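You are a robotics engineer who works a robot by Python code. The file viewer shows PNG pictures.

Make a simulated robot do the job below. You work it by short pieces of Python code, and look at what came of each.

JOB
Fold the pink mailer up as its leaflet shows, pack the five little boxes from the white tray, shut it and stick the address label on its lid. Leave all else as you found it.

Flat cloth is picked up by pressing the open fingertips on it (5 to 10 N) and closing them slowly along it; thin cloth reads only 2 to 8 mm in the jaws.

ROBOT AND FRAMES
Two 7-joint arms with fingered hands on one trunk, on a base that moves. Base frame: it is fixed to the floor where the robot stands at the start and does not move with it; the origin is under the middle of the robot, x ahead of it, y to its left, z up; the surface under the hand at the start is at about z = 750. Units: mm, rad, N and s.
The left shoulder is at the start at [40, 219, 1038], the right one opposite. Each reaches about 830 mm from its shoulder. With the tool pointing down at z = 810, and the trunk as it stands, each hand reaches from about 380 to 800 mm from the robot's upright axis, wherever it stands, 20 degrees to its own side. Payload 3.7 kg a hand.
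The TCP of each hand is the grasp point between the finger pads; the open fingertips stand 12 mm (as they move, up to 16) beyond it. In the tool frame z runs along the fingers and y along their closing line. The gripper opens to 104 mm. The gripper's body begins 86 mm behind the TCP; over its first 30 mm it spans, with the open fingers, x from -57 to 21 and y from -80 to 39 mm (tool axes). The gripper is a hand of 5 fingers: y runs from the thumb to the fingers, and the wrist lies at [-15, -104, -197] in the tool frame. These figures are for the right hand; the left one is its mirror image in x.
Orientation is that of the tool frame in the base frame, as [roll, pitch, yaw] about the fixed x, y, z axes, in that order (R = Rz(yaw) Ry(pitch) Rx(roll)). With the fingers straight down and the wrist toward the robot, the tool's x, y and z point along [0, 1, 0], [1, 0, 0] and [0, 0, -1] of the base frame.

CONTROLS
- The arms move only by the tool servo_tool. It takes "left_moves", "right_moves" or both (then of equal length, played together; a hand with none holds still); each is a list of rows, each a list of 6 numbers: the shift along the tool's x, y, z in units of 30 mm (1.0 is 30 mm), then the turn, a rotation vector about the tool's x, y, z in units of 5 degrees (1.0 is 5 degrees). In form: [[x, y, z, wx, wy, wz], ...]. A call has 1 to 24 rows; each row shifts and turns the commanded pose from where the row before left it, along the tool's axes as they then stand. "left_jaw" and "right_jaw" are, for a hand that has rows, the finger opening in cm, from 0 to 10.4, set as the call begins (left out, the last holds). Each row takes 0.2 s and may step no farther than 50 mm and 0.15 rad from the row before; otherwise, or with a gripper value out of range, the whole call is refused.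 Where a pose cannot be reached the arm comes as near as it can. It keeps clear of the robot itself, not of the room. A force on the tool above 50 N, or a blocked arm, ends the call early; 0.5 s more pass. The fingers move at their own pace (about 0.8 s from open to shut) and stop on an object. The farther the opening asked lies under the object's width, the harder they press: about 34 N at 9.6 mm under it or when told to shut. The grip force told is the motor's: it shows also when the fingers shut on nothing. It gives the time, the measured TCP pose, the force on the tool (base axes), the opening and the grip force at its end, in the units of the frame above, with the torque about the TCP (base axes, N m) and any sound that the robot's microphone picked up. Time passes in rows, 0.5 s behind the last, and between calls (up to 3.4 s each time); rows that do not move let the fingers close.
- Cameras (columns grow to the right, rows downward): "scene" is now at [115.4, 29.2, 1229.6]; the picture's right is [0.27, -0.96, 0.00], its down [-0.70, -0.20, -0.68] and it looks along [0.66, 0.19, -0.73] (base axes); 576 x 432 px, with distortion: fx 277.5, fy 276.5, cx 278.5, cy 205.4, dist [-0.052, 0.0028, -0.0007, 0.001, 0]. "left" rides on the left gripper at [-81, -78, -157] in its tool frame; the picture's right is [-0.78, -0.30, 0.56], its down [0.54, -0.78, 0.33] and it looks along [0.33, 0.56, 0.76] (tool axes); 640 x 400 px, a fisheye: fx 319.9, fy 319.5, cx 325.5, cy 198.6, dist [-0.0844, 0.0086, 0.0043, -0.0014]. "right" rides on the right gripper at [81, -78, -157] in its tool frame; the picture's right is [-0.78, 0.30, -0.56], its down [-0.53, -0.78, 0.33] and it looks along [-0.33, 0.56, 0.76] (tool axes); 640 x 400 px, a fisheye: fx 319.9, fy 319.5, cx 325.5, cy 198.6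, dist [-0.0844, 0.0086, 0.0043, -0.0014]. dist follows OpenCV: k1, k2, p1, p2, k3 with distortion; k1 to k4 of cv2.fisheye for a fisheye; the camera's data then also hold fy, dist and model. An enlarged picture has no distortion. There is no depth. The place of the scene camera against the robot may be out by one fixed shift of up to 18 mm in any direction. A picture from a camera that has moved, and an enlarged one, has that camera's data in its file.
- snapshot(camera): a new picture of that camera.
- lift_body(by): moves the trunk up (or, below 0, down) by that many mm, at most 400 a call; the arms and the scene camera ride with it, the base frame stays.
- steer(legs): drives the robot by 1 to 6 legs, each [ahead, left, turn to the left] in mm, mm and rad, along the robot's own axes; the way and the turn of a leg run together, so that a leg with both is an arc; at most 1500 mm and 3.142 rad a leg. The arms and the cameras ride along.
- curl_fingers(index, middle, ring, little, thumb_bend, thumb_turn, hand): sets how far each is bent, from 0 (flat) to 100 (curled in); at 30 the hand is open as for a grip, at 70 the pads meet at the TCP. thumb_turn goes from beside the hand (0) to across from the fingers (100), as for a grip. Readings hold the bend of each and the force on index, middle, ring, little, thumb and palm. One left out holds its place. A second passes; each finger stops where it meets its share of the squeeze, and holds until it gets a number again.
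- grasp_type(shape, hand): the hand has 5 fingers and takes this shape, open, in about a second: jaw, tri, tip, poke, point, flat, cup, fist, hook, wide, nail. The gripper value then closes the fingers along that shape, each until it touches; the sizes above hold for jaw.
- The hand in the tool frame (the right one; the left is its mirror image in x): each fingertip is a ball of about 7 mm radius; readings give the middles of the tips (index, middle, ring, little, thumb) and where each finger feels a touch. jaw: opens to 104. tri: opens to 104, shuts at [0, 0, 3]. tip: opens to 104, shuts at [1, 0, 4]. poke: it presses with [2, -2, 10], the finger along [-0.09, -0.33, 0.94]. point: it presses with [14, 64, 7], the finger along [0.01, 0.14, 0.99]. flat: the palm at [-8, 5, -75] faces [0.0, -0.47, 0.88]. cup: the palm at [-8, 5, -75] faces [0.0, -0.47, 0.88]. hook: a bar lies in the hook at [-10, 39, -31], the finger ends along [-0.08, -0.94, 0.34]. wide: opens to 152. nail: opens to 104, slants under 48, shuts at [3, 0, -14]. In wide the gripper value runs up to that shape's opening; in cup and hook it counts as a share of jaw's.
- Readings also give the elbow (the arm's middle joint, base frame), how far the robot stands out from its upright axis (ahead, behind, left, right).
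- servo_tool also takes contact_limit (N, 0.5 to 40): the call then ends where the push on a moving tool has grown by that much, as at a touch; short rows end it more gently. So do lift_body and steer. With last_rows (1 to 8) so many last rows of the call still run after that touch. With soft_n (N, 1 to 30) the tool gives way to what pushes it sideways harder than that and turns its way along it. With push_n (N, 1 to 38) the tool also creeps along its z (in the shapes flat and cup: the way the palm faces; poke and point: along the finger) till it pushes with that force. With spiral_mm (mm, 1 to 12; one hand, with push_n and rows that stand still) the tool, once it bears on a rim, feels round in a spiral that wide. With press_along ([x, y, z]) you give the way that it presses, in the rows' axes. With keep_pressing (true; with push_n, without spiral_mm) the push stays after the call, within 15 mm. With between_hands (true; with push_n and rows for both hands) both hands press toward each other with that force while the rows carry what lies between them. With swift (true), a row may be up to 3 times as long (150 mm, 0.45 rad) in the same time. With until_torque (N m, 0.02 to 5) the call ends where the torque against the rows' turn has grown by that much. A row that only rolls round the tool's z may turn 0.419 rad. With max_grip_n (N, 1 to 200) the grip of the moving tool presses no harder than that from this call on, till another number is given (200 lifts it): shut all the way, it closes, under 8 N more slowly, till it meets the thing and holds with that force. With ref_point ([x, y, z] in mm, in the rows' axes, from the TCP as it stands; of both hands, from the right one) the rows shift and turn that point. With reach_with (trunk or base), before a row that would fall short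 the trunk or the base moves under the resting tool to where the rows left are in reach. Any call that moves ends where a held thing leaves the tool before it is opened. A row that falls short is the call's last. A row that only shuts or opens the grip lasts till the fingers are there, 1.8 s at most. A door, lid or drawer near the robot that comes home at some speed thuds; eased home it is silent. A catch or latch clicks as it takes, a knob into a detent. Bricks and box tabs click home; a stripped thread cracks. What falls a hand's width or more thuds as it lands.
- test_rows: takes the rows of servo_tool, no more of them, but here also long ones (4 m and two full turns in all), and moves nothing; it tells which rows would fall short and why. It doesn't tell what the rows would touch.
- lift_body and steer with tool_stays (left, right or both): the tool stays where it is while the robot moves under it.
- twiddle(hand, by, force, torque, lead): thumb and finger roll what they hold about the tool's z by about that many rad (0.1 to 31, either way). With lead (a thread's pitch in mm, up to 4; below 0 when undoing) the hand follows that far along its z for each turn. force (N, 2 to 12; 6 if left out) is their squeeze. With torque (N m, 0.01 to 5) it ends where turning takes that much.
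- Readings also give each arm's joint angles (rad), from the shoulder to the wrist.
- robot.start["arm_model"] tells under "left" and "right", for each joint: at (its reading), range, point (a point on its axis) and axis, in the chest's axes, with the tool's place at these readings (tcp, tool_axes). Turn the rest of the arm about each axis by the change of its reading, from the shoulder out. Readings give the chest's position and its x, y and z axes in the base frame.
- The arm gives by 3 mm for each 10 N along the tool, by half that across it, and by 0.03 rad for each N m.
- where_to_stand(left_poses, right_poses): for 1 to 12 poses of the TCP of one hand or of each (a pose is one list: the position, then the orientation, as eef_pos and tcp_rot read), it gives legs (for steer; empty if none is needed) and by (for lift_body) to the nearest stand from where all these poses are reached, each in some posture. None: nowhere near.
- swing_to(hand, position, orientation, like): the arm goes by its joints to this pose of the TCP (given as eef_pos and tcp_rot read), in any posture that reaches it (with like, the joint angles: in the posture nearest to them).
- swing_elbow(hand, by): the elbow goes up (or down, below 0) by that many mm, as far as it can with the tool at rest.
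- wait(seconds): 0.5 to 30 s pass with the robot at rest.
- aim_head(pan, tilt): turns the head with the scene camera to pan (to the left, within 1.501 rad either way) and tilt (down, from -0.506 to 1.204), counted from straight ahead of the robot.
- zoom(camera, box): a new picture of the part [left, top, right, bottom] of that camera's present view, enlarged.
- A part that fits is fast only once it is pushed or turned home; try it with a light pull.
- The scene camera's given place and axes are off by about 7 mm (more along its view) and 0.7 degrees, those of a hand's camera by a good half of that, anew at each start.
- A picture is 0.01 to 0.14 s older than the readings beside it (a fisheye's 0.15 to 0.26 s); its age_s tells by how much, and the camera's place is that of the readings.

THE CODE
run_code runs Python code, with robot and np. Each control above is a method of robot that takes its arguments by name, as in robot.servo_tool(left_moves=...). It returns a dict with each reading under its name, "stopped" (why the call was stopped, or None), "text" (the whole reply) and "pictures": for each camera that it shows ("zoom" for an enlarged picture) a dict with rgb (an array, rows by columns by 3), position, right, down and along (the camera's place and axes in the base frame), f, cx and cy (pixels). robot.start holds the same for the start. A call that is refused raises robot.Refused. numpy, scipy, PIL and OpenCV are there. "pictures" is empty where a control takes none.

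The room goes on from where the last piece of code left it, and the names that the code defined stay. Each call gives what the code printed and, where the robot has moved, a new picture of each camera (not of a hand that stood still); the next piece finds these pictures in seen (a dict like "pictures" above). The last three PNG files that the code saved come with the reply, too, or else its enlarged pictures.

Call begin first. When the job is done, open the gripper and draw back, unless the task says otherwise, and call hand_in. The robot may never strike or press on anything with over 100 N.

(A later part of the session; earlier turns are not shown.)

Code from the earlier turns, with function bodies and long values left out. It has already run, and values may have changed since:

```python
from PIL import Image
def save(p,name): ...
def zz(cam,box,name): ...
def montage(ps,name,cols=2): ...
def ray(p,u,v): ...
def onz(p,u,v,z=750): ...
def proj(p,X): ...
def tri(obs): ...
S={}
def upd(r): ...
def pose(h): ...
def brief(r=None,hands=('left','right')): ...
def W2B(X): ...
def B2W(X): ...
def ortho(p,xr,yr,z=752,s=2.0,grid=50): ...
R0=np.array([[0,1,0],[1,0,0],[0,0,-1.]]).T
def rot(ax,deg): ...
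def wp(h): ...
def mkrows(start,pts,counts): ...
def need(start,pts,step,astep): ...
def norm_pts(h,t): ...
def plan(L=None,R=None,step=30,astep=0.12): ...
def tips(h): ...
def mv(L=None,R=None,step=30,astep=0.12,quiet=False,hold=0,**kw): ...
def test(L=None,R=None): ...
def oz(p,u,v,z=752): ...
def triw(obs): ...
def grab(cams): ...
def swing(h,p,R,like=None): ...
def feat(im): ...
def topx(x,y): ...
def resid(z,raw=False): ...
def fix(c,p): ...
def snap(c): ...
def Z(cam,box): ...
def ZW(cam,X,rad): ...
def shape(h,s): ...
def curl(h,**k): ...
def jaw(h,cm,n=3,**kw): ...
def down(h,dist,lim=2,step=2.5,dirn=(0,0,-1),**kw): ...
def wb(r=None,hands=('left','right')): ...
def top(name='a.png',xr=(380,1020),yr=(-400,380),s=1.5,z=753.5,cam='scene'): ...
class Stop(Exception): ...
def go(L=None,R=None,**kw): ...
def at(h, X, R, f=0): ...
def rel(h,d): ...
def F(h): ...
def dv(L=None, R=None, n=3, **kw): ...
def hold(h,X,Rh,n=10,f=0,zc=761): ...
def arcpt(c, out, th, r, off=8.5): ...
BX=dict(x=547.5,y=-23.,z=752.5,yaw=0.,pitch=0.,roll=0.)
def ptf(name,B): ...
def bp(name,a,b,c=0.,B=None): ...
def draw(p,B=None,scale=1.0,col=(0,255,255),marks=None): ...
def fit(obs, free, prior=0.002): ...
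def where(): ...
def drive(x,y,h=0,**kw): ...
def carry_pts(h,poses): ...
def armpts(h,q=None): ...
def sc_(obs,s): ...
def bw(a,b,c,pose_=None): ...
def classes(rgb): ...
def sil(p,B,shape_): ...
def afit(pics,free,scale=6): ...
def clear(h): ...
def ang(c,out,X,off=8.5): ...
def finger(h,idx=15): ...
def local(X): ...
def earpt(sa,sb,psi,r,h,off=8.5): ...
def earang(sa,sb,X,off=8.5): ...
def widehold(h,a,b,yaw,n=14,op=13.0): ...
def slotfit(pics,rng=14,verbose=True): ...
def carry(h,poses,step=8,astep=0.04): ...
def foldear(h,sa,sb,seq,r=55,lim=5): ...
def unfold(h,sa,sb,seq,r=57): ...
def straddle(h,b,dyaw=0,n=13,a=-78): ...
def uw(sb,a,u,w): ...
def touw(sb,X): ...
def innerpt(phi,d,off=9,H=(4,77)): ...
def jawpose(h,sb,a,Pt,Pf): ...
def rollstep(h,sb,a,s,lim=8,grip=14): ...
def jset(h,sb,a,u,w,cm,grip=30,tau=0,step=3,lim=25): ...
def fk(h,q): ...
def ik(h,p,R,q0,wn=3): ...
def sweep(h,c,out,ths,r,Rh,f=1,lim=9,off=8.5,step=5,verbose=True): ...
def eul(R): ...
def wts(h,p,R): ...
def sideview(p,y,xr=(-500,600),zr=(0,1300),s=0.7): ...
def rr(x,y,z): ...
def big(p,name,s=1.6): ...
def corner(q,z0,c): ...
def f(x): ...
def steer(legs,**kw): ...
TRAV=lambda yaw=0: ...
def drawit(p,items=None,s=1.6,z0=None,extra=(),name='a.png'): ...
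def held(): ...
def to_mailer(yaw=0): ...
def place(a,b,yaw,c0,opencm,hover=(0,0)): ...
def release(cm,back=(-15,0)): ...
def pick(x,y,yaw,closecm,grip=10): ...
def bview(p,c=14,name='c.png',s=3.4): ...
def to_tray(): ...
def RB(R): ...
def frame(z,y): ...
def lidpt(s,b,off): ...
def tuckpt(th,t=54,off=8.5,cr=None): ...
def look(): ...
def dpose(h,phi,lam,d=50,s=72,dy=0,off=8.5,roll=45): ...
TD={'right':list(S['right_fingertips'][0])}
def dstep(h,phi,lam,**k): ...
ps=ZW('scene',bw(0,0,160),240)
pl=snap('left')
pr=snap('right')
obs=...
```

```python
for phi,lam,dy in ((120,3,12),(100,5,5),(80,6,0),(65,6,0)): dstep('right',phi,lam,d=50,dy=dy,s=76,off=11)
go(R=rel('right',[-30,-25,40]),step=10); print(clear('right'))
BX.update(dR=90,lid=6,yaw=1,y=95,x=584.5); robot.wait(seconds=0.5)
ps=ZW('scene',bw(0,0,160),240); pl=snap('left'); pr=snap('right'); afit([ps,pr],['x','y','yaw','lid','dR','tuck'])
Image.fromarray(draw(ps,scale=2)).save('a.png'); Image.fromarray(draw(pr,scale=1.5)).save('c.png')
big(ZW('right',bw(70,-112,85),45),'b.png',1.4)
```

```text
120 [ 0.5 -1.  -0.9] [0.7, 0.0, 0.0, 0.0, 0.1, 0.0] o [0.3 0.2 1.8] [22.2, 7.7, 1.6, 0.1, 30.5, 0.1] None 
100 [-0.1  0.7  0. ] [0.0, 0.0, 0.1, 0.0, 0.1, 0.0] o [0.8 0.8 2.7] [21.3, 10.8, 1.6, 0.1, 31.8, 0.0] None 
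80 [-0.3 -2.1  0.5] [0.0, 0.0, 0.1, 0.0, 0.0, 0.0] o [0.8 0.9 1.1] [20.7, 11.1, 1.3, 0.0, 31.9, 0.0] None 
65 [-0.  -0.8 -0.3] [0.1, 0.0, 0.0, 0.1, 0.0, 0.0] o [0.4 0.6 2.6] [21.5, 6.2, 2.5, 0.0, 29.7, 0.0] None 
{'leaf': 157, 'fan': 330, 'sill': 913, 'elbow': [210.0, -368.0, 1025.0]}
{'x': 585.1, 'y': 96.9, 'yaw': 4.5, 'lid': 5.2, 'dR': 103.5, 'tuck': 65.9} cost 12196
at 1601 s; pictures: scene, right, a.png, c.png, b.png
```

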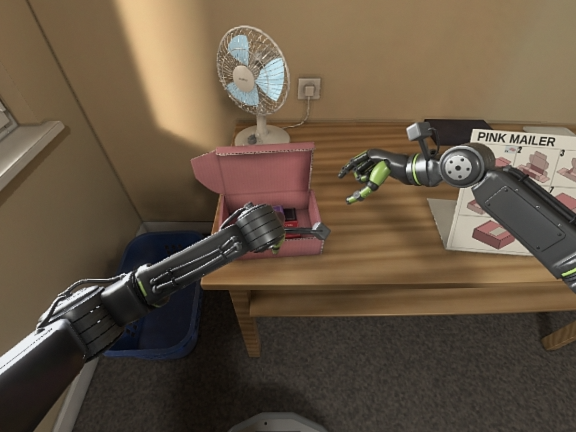

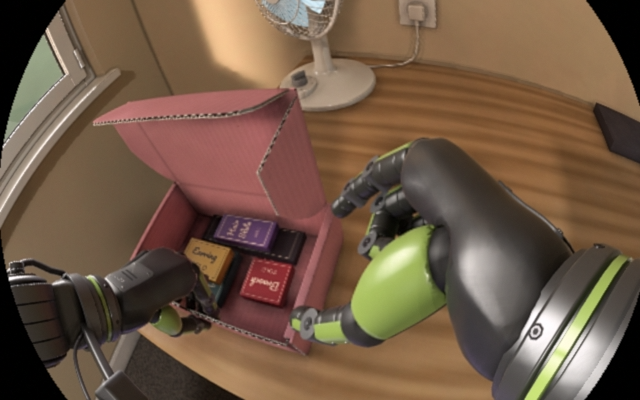

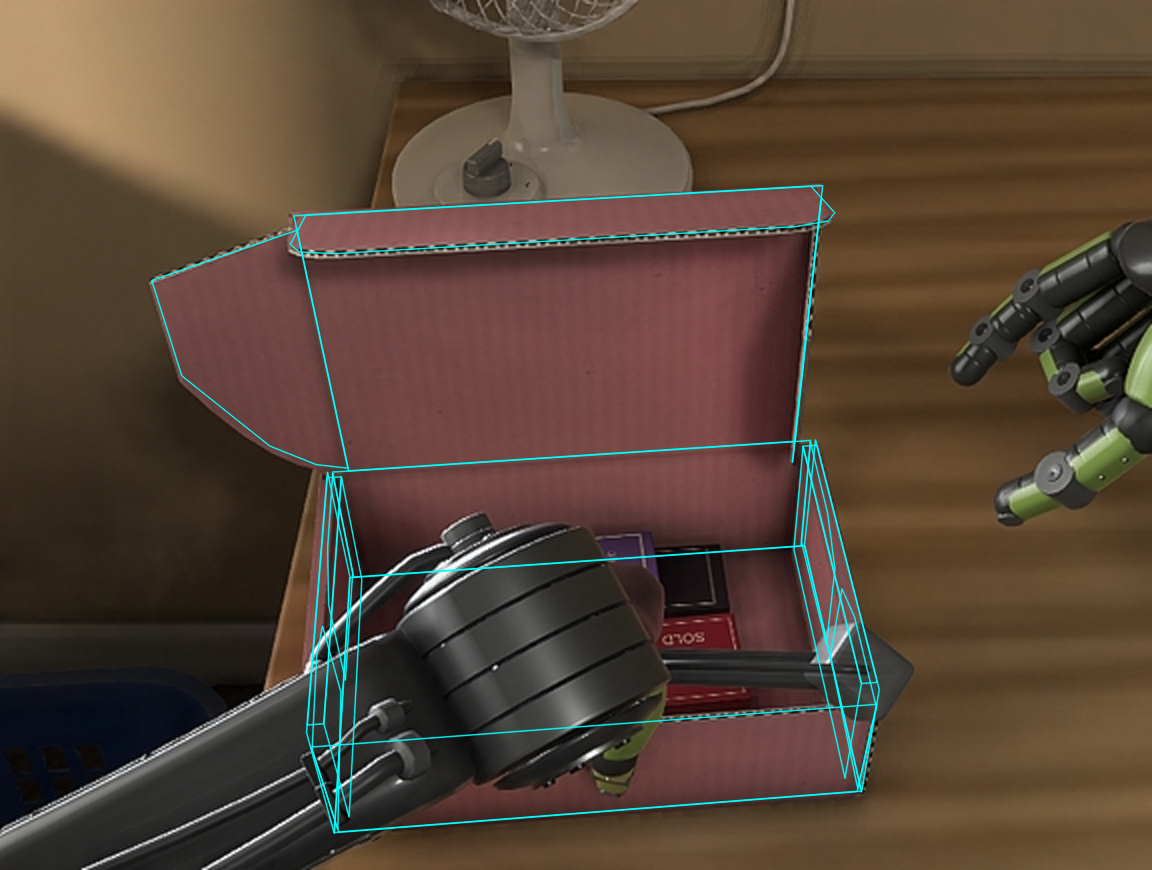

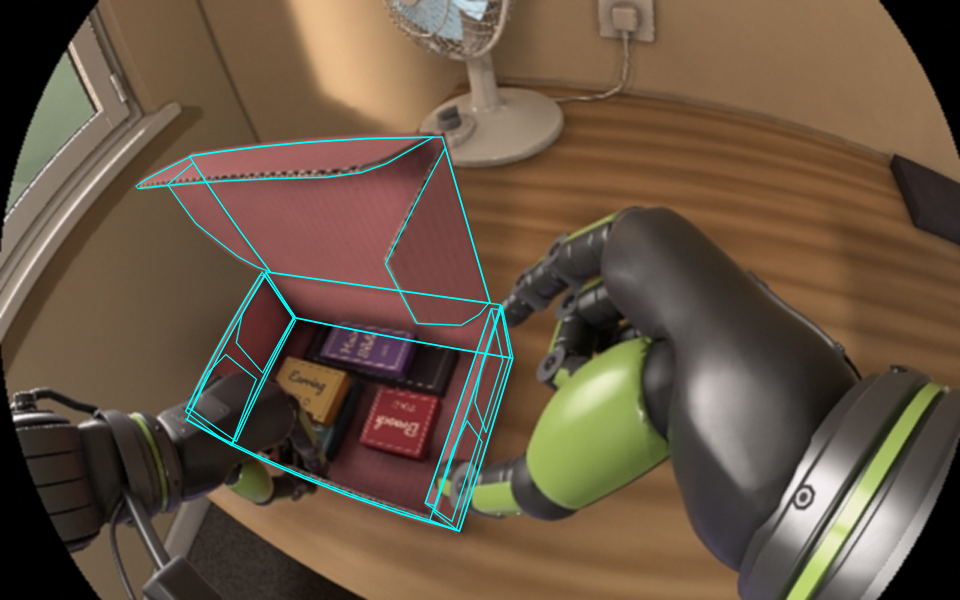

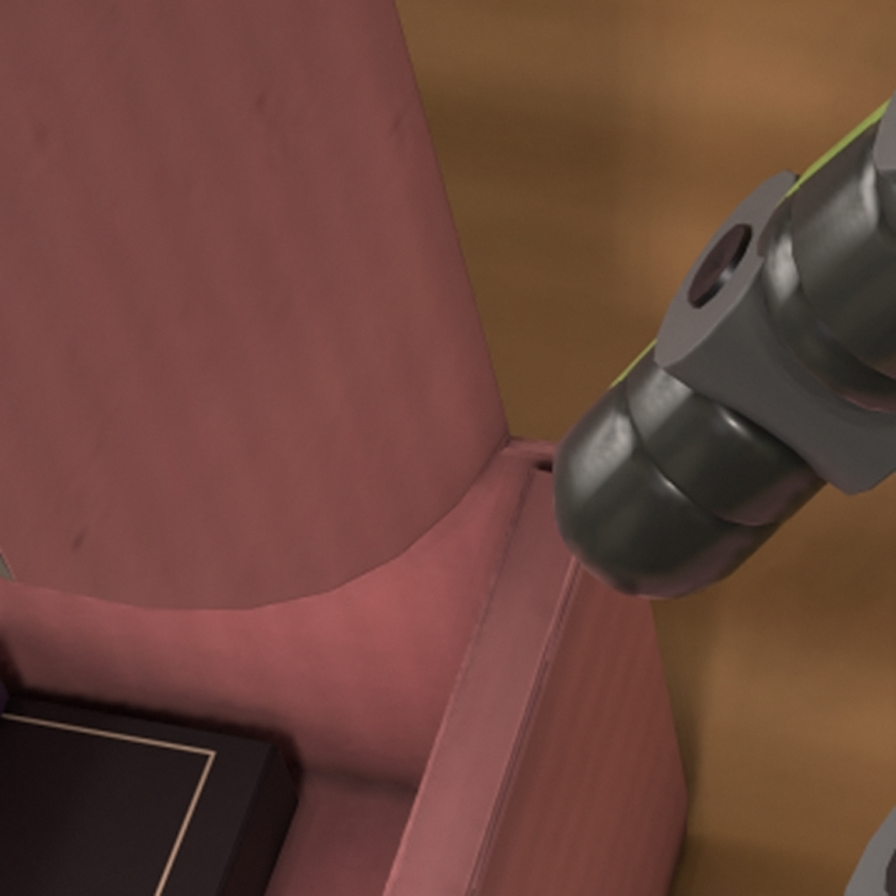

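```python
jaw('left',3.4,n=4); go(L=rel('left',[0,0,80]),step=10,contact_limit=3)
go(L=(np.array([470,290,940.]),RB(R0)),step=20)
go(R=(np.array([480,-60,930.]),RB(R0)),step=15,astep=0.08); shape('right','jaw'); jaw('right',3.4,n=4)
ps=ZW('scene',bw(0,0,140),240); pr=snap('right'); afit([ps],['x','y','yaw'])
Image.fromarray(draw(ps,scale=2)).save('a.png')
Rh=RB(R0)
go(R=(bw(-82,12,115),Rh),step=15); go(R=(bw(-82,12,42),Rh),step=8,contact_limit=3)
jaw('right',0,n=6,max_grip_n=40); print(S['right_width'],S['right_finger forces'],F('right'),local(tips('right')))
shape('left','tip'); jaw('left',6.4,n=4); TD['left']=list(S['left_fingertips'][0]); print(TD)
t0=dpose('left',0,BX['lid'],d=84,s=82,off=22); t1=dpose('left',0,BX['lid'],off=15)
tm=(t0[0]+[-25,20,70],RB(rot('x',-25)@R0))
test(L=[tm,t0,t1,dpose('left',60,11),dpose('left',130,0,dy=15)])
go(L=tm,step=15,astep=0.08); print(clear('left'))
go(L=t0,step=10,astep=0.06,contact_limit=3); print(clear('left'))
go(L=t1,step=6,contact_limit=3); print(clear('left'),local(tips('left')))
look()
```

```text
{'x': 584.1, 'y': 98.5, 'yaw': 4.5} cost 5099
0.0 [18.5, 9.8, 0.8, 2.6, 32.1, 0.0] [ 0.18   0.581 -0.3  ] [[-76.769  18.344  37.52 ]
 [-76.995  -3.158  38.418]
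 [-75.821 -14.649  43.922]
 [-79.115 -31.477  53.01 ]
 [-88.72   11.646  39.077]]
{'right': [0.4, 38.5, 3.5], 'left': [-0.1, 39.0, 3.9]}
every row is in reach
left fingertips at the last pose, as now bent (base frame): [[491.0, 955.0, 900.0], [434.0, 973.0, 929.0], [423.0, 986.0, 924.0], [417.0, 997.0, 921.0], [421.0, 919.0, 900.0]]
{'leaf': 684, 'fan': 266, 'sill': 282, 'elbow': [246.0, 493.0, 1019.0]}
{'leaf': 708, 'fan': 250, 'sill': 303, 'elbow': [230.0, 472.0, 972.0]}
{'leaf': 667, 'fan': 237, 'sill': 316, 'elbow': [229.0, 459.0, 961.0]} [[ 92.029 160.121 145.477]
 [ 49.243 202.21  174.619]
 [ 46.069 219.101 168.851]
 [ 45.391 232.741 165.634]
 [ 12.931 160.698 146.13 ]]
at 1637 s; pictures: scene, right, left, a.png, b.png, c.png
```

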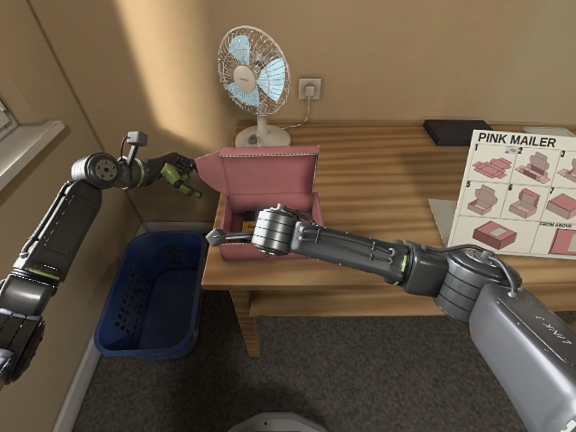

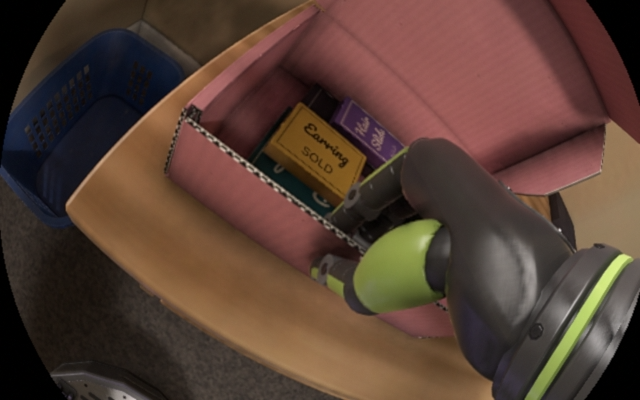

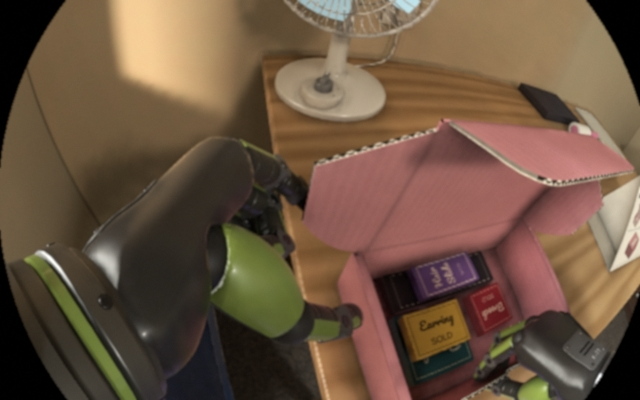

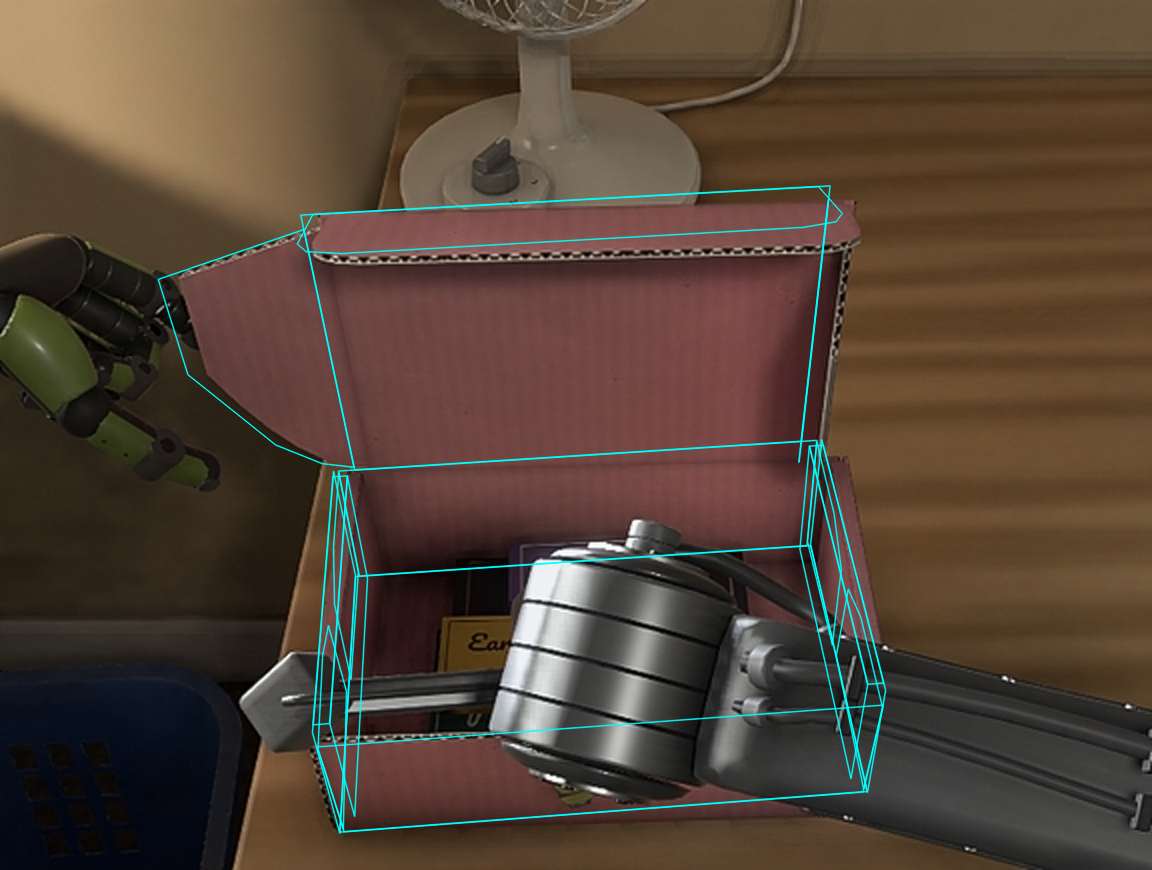

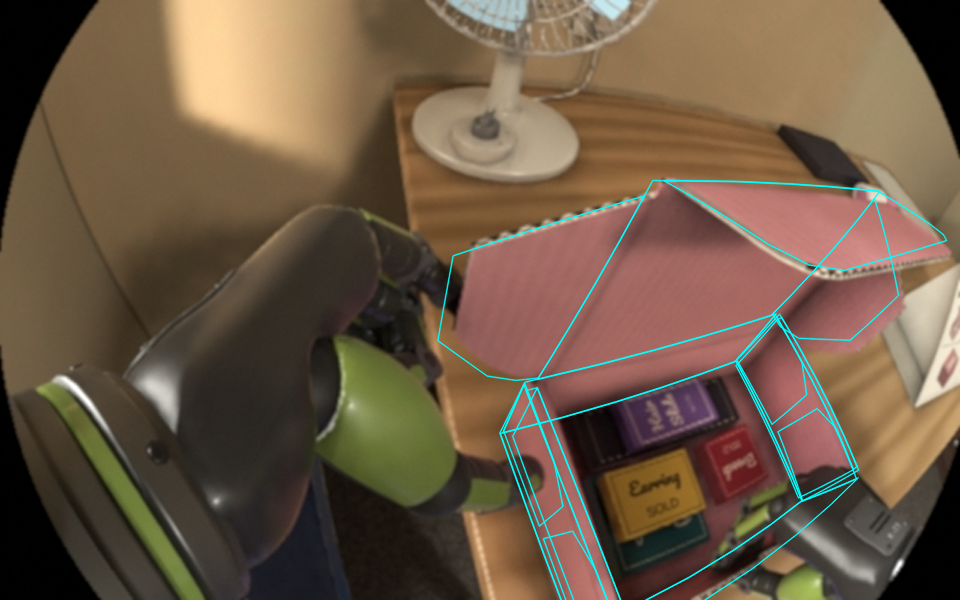

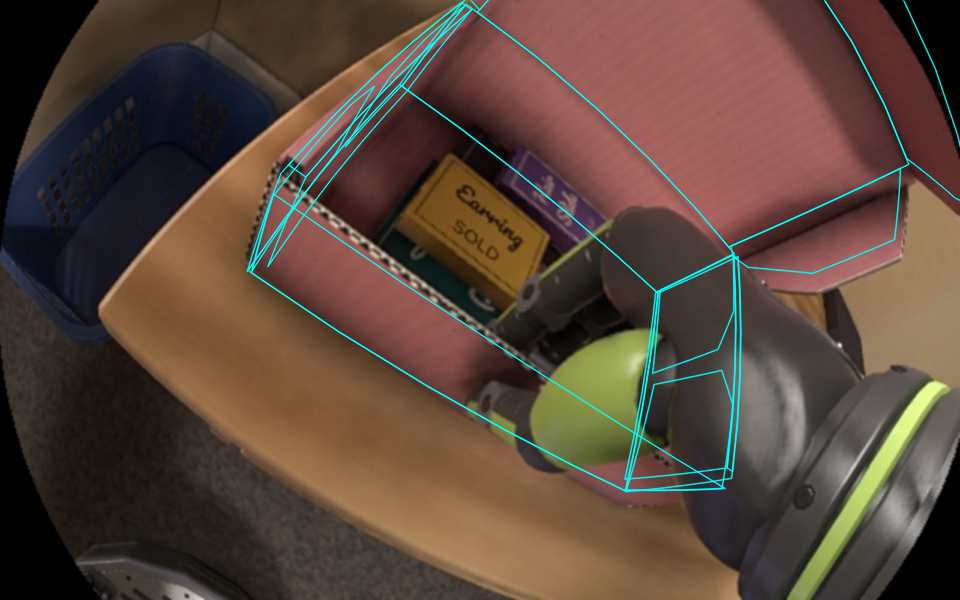

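```python
ps=ZW('scene',bw(0,0,160),240); pl=snap('left'); pr=snap('right')
obs=sc_([(ps,180,278,'dL',280,178),(ps,855,203,'lid',309.5,-112),(ps,318,215,'lid',309.5,112),(ps,831,461,'B',154,-114),(ps,316,741,'F',-154,121),(ps,836,352,'dR',280,-178)],2)+sc_([(pl,473,248,'dL',280,178),(pl,455,331,'dL',224,178),(pl,660,183,'lid',309.5,112),(pr,903,258,'dR',280,-178),(pr,824,292,'dR',224,-178),(pr,280,175,'F',-154,121),(pr,250,260,'base',-80,123)],1.5)
fit(obs,['x','y','yaw','lid','dR'])
go(L=dpose('left',0,BX['lid'],off=13),step=4,contact_limit=3)
for phi,lam in ((0,6),(10,13),(22,19),(45,17),(60,15),(75,13),(92,10)): dstep('left',phi,lam,d=51)
look()
```

```text
{'x': 579.9, 'y': 94.0, 'yaw': 1.3, 'lid': 5.4, 'dR': 102.0} res [2.9 1.7 1.6 4.4 1.  2.3 2.1 1.6 3.7 2.5 3.9 3.7 2.6]
0 [-0.  -0.1 -0.3] [0.3, 0.0, 0.0, 0.1, 0.1, 0.1] o [0.  0.9 0.2] [18.7, 6.7, 2.7, 2.2, 30.7, 0.0] None 
10 [ 1.8 -0.3  0.9] [1.4, 0.0, 0.1, 0.0, 0.1, 0.0] o [-1.3  0.6  0.7] [18.0, 7.2, 1.7, 2.9, 31.1, 0.2] None 
22 [0.9 1.2 0.5] [2.2, 0.0, 0.0, 0.0, 0.1, 0.0] o [-1.5 -0.6 -0.7] [17.4, 9.0, 1.4, 2.6, 31.4, 0.0] None 
45 [2.3 2.3 0.3] [2.7, 0.0, 0.0, 0.1, 0.1, 0.1] o [-1.8 -2.7 -0.1] [17.2, 11.0, 1.1, 2.3, 32.4, 0.0] None 
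60 [1.4 2.4 0. ] [2.6, 0.1, 0.1, 0.1, 0.0, 0.1] o [-1.8 -2.1  0.9] [17.5, 8.6, 1.4, 2.5, 31.7, 0.0] None 
75 [ 1.5  1.3 -0.4] [2.2, 0.0, 0.0, 0.1, 0.1, 0.0] o [-0.4 -1.7 -0.2] [18.2, 8.9, 1.2, 2.2, 31.2, 0.0] None 
92 [1.2 1.3 0.2] [2.0, 0.0, 0.0, 0.0, 0.0, 0.0] o [-0.  -0.8  0.3] [19.5, 8.6, 1.0, 1.5, 31.1, 0.0] None
at 1648 s; pictures: scene, left, a.png, b.png, c.png
```

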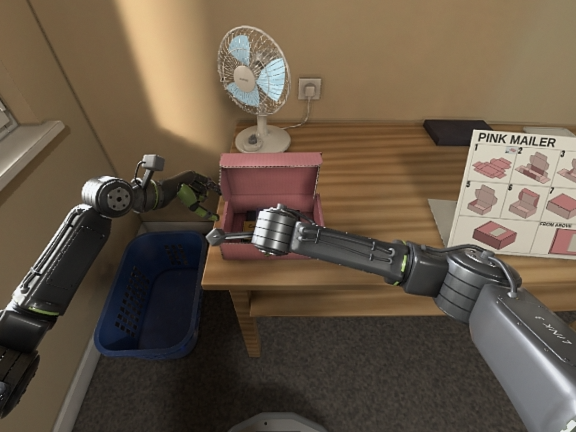

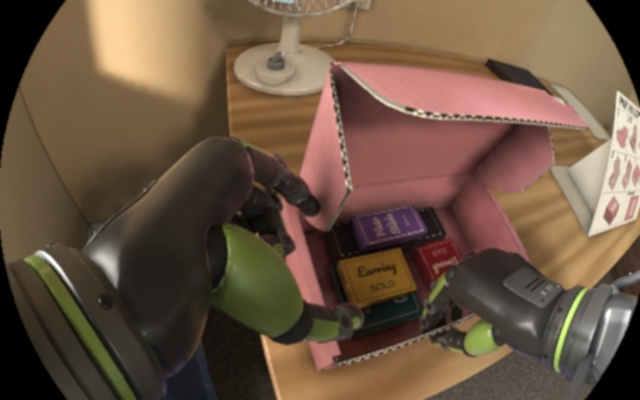

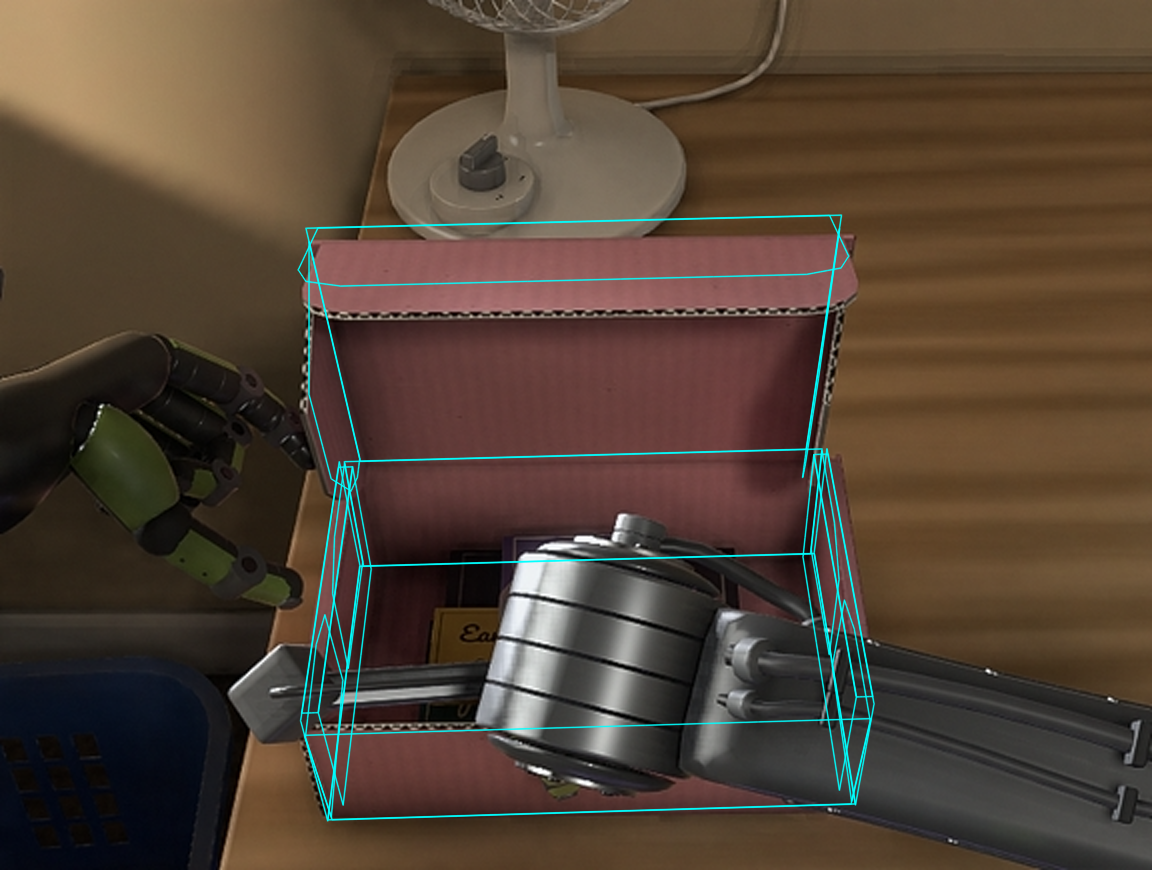

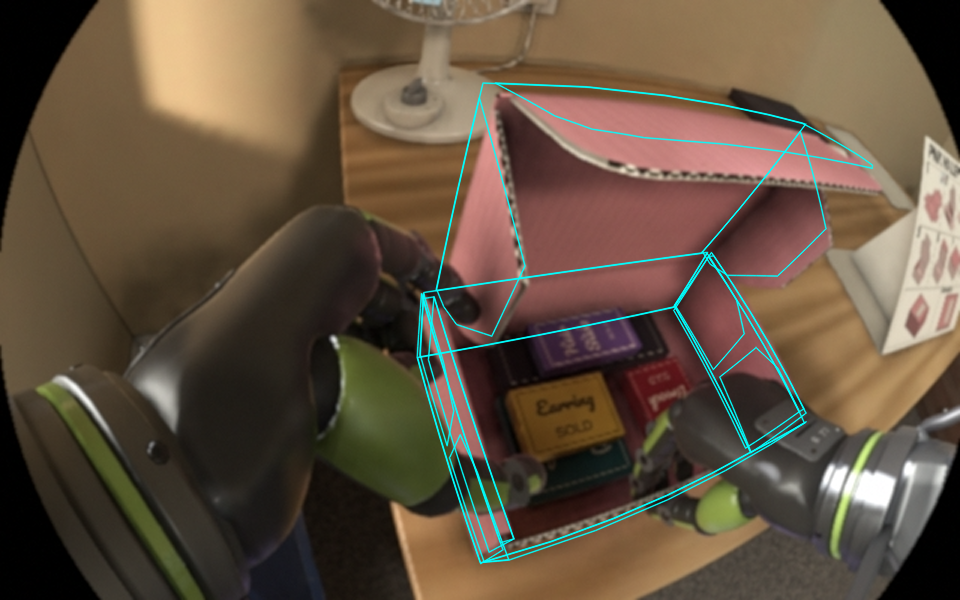

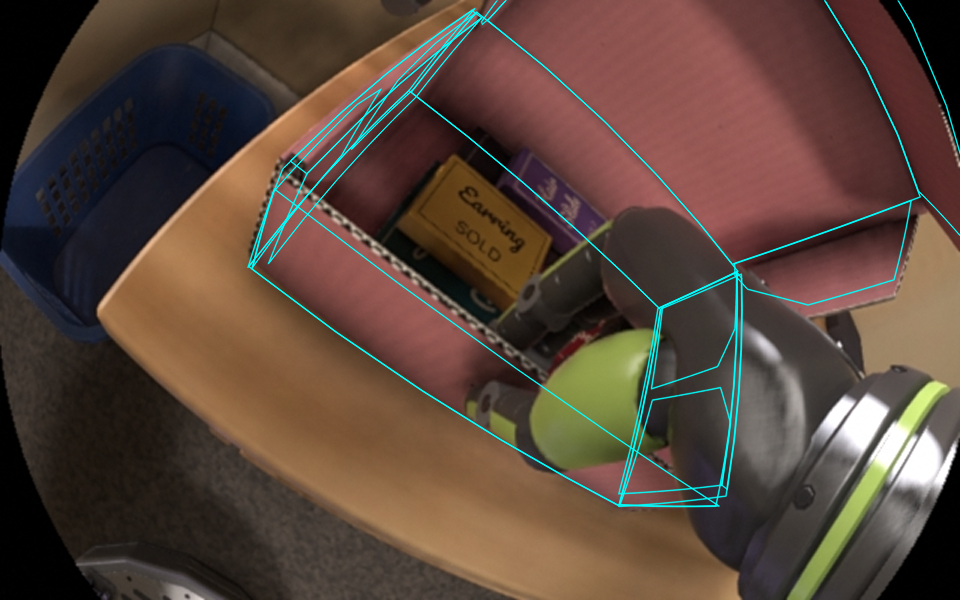

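```python
for phi,lam,dy in ((105,8,4),(118,5,10),(132,2,15)): dstep('left',phi,lam,d=51,dy=dy,s=75)
look()
```

```text
105 [ 0.7  2.2 -0.4] [1.9, 0.0, 0.0, 0.0, 0.0, 0.0] o [ 0.3 -1.2  0.9] [20.4, 8.0, 1.3, 0.3, 29.9, 0.1] None 
118 [-1.8  1.6  0.4] [1.8, 0.1, 0.1, 0.0, 0.1, 0.1] o [ 1.2 -1.1 -0.1] [21.3, 8.1, 0.9, 0.1, 28.9, 0.0] None 
132 [-0.7  2.4  0.3] [2.1, 0.1, 0.0, 0.0, 0.0, 0.0] o [ 0.9 -2.5  0.1] [21.4, 8.1, 0.9, 0.0, 29.0, 0.0] None
at 1653 s; pictures: scene, left, a.png, b.png, c.png
```

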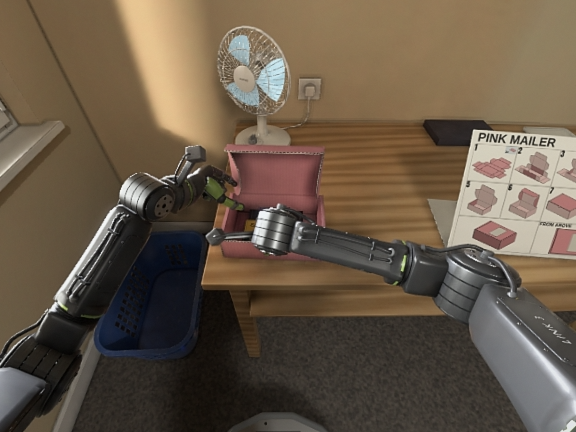

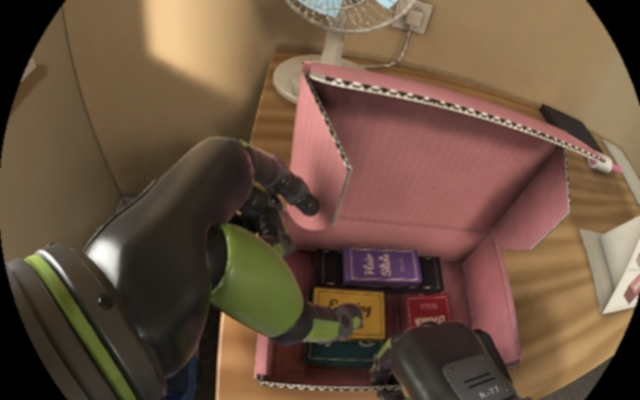

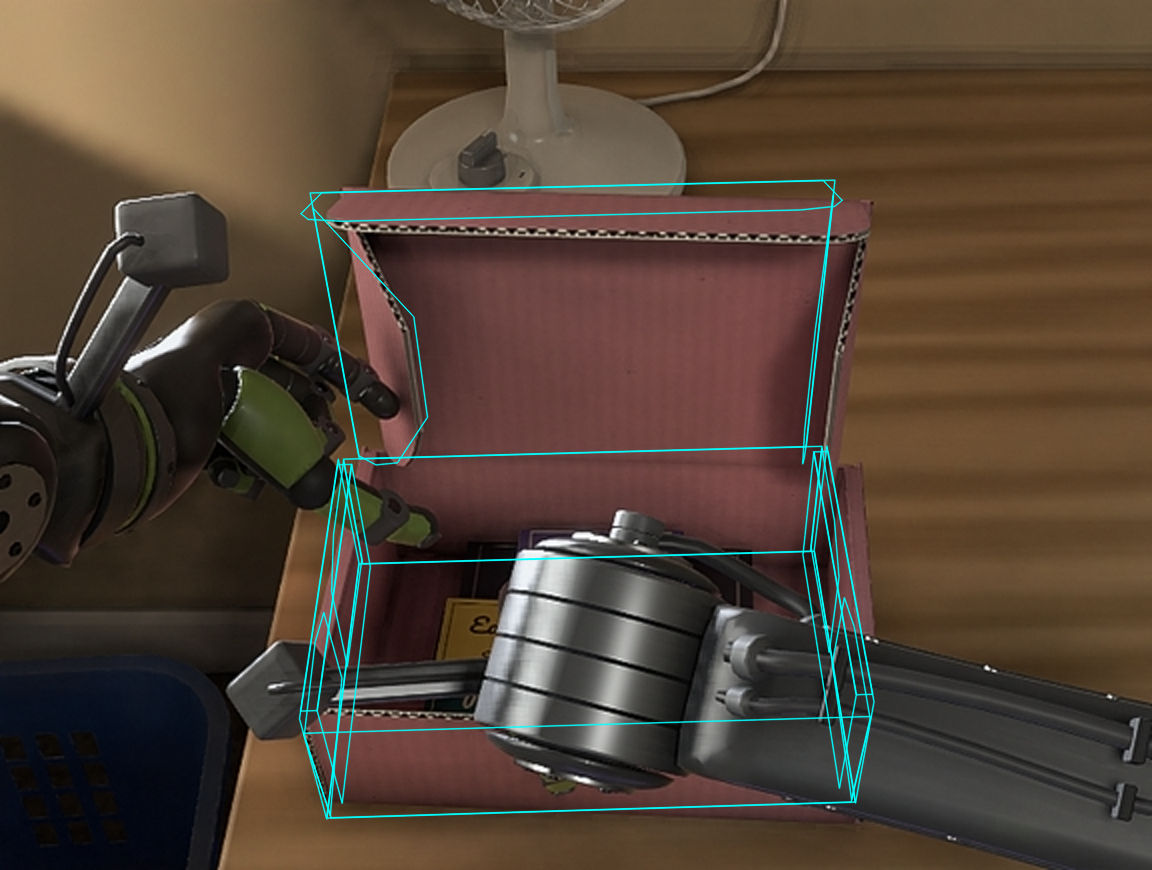

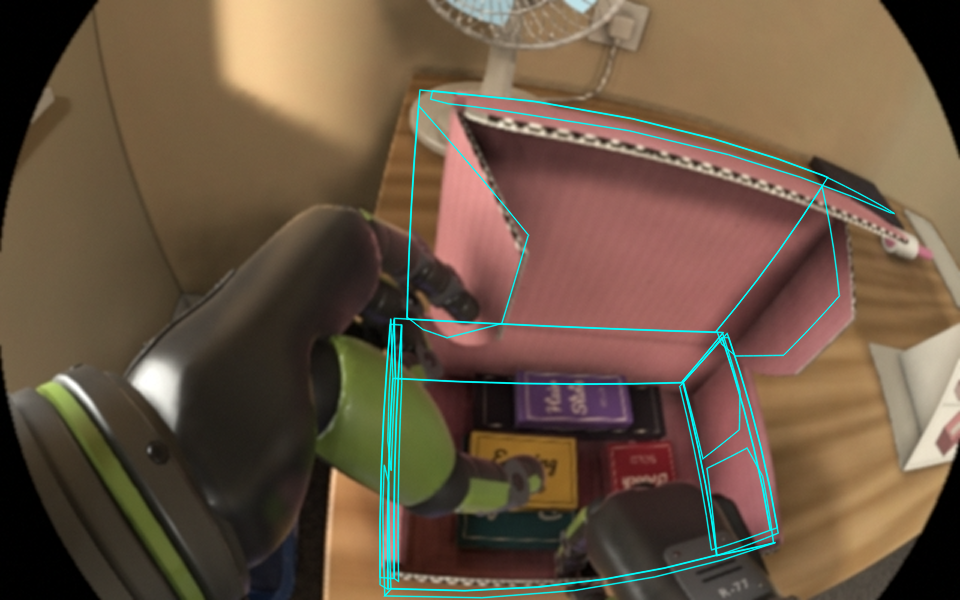

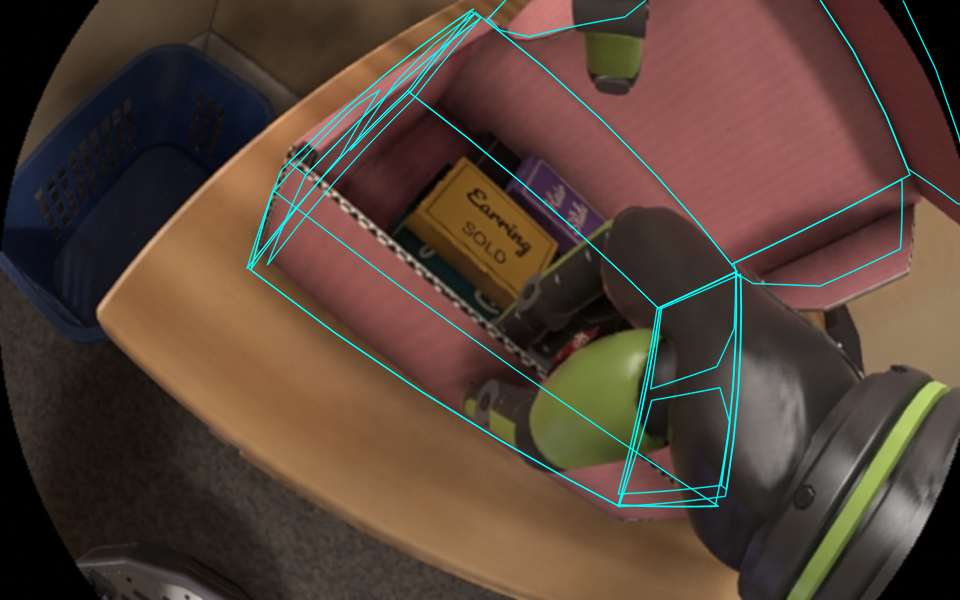

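```python
ps=ZW('scene',bw(0,0,160),240); pl=snap('left'); pr=snap('right')
obs=sc_([(ps,406,330,'dL',280,178),(ps,417,431,'dL',224,178),(ps,872,202,'lid',309.5,-112),(ps,343,188,'lid',309.5,112),(ps,845,465,'B',154,-114),(ps,860,822,'base',-80,-123),(ps,840,356,'dR',280,-178)],2)+sc_([(pl,524,252,'dL',280,178),(pl,457,97,'lid',309.5,112),(pl,854,317,'dR',280,-178),(pl,796,374,'dR',224,-178),(pr,912,271,'dR',280,-178),(pr,266,248,'base',-80,123)],1.5)
fit(obs,['x','y','yaw','lid','dR','dL'])
l=BX['lid']
for phi,lam,dy in ((BX['dL']+2,l,15),(129,l-2,17)): dstep('left',phi,lam,d=54,dy=dy,s=76)
look()
```

```text
{'x': 578.9, 'y': 85.9, 'yaw': -3.8, 'lid': 3.7, 'dR': 103.2, 'dL': 117.9} res [0.5 1.8 1.  1.7 2.3 1.3 1.6 1.3 3.6 1.3 0.7 5.2 3.5]
119.88671787030998 [-0.4  1.2 -0.6] [1.7, 0.0, 0.0, 0.0, 0.0, 0.0] o [ 0.9 -0.8 -0.2] [21.3, 7.5, 0.9, 0.0, 28.8, 0.0] None 
129 [-1.2  1.8  0.5] [2.0, 0.0, 0.0, 0.0, 0.0, 0.1] o [ 2.2 -1.8  0.2] [21.8, 7.4, 0.6, 0.0, 27.9, 0.0] None
at 1655 s; pictures: scene, left, a.png, b.png, c.png
```

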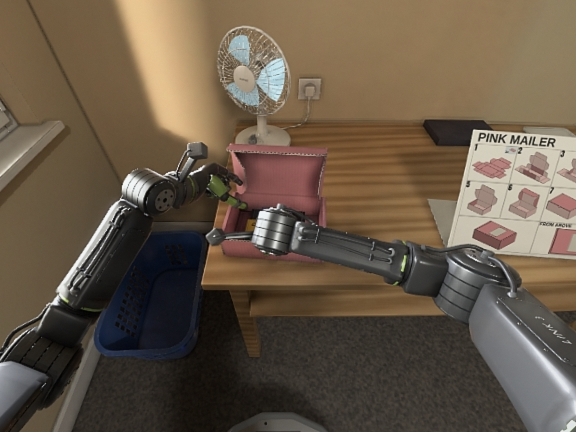

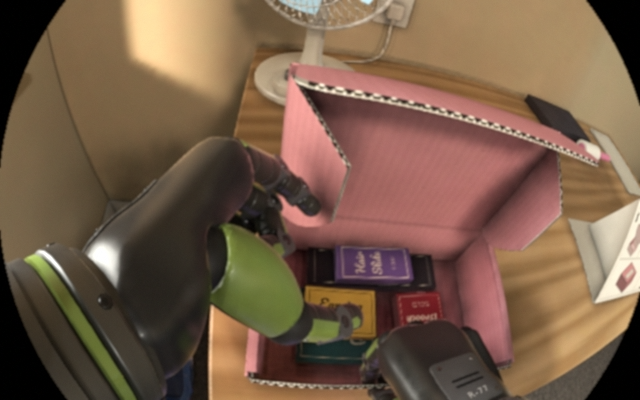

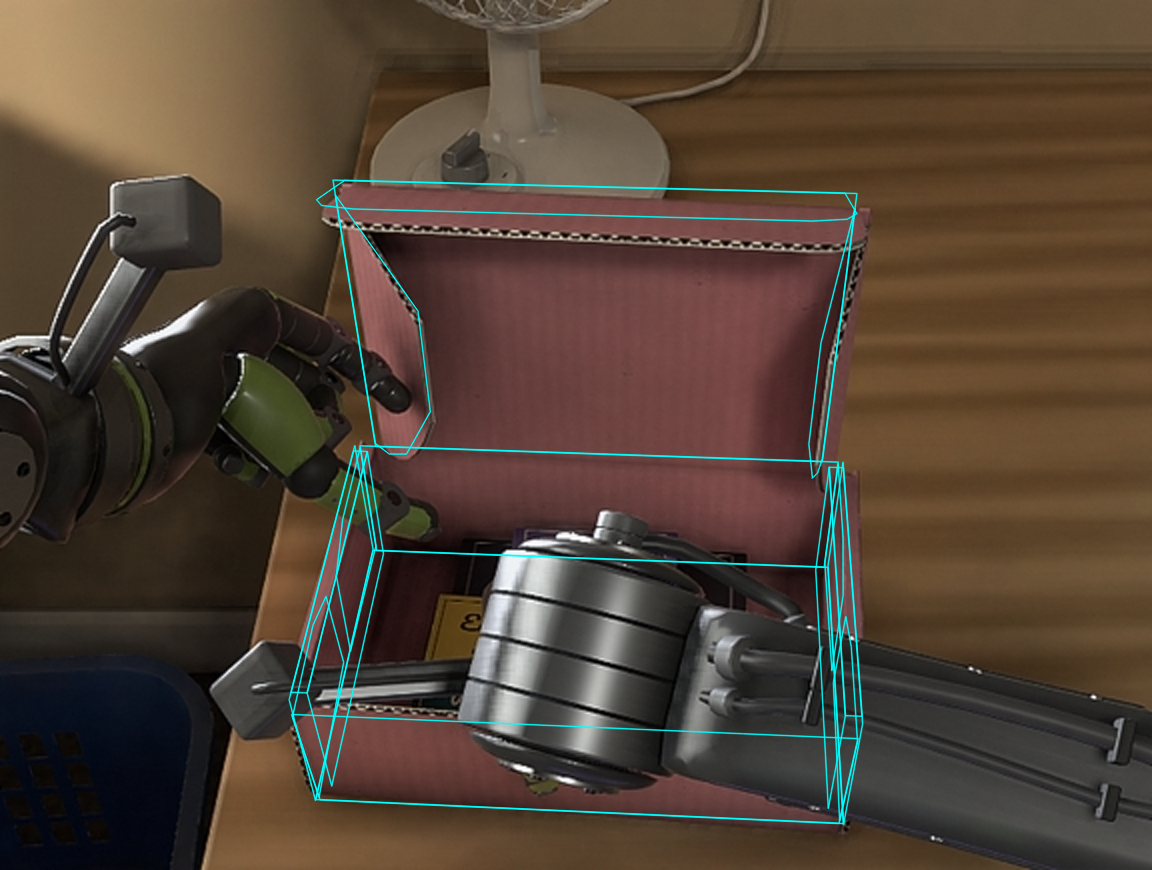

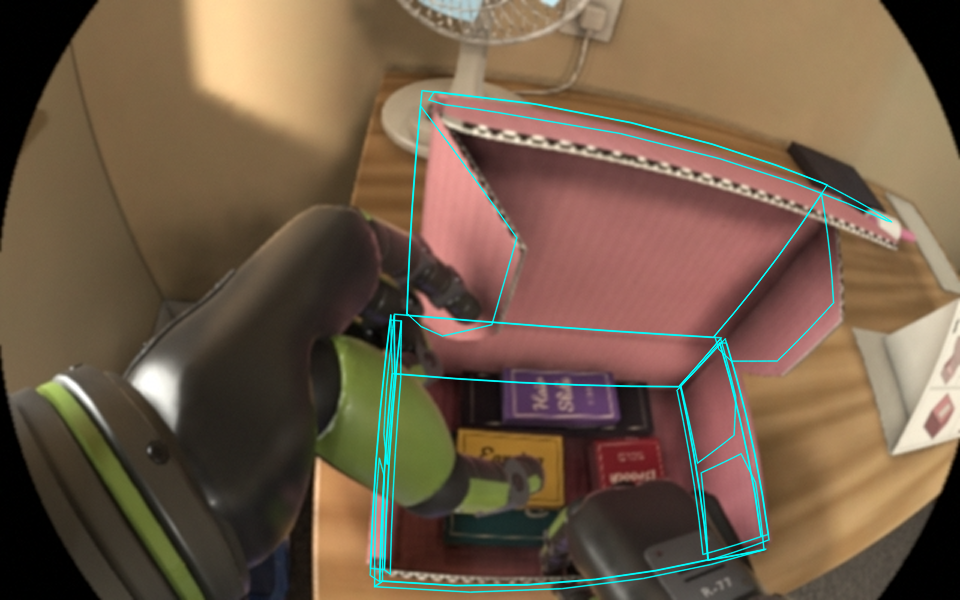

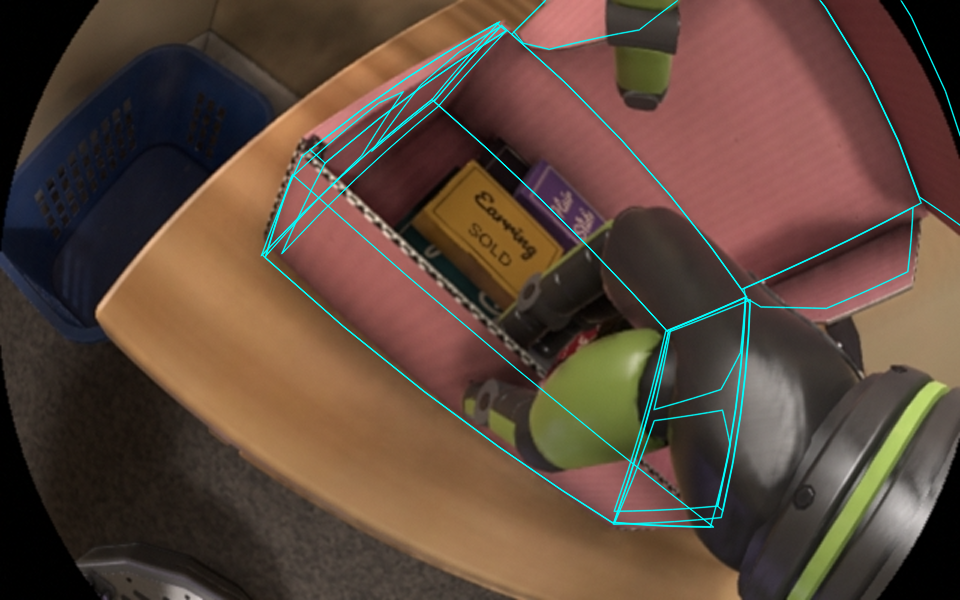

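```python
for phi,lam,dy in ((115,4,12),(97,5,5),(78,6,0),(65,6,0)): dstep('left',phi,lam,d=50,dy=dy,s=76,off=11)
go(L=rel('left',[-40,40,40]),step=10)
jaw('right',3.4,n=4); go(R=rel('right',[-3,0,80]),step=10,contact_limit=3)
go(R=(np.array([440,-40,900.]),RB(R0)),step=20); robot.wait(seconds=0.5)
BX.update(dL=94,lid=6,F=86)
ps=ZW('scene',bw(0,0,140),210); pl=snap('left'); pr=snap('right'); afit([ps,pl,pr],['x','y','yaw','lid','dL','tuck'])
Image.fromarray(draw(ps,scale=2)).save('a.png'); Image.fromarray(draw(pl,scale=1.5)).save('b.png'); Image.fromarray(draw(pr,scale=1.5)).save('c.png')
```

```text
115 [-0.1  0.5  0.1] [0.8, 0.1, 0.1, 0.0, 0.0, 0.0] o [ 0.8 -1.3 -0.1] [22.1, 6.8, 0.9, 0.0, 29.0, 0.0] None 
97 [0.1 1.3 0.1] [0.3, 0.0, 0.0, 0.0, 0.0, 0.0] o [-0.1 -0.7  0.5] [22.3, 6.9, 1.1, 0.1, 30.1, 0.0] None 
78 [0.2 0.2 0. ] [0.0, 0.0, 0.0, 0.0, 0.1, 0.0] o [0.3 0.3 0.1] [22.4, 6.9, 1.1, 0.0, 30.8, 0.0] None 
65 [ 0.  -0.5 -0.5] [0.0, 0.0, 0.0, 0.0, 0.0, 0.1] o [ 0.3 -0.5  0.1] [21.9, 6.7, 1.4, 0.0, 29.6, 0.0] None 
{'x': 581.4, 'y': 83.7, 'yaw': -5.8, 'lid': 8.6, 'dL': 92.4, 'tuck': 68.4} cost 32230
at 1671 s; pictures: scene, right, left, a.png, b.png, c.png
```

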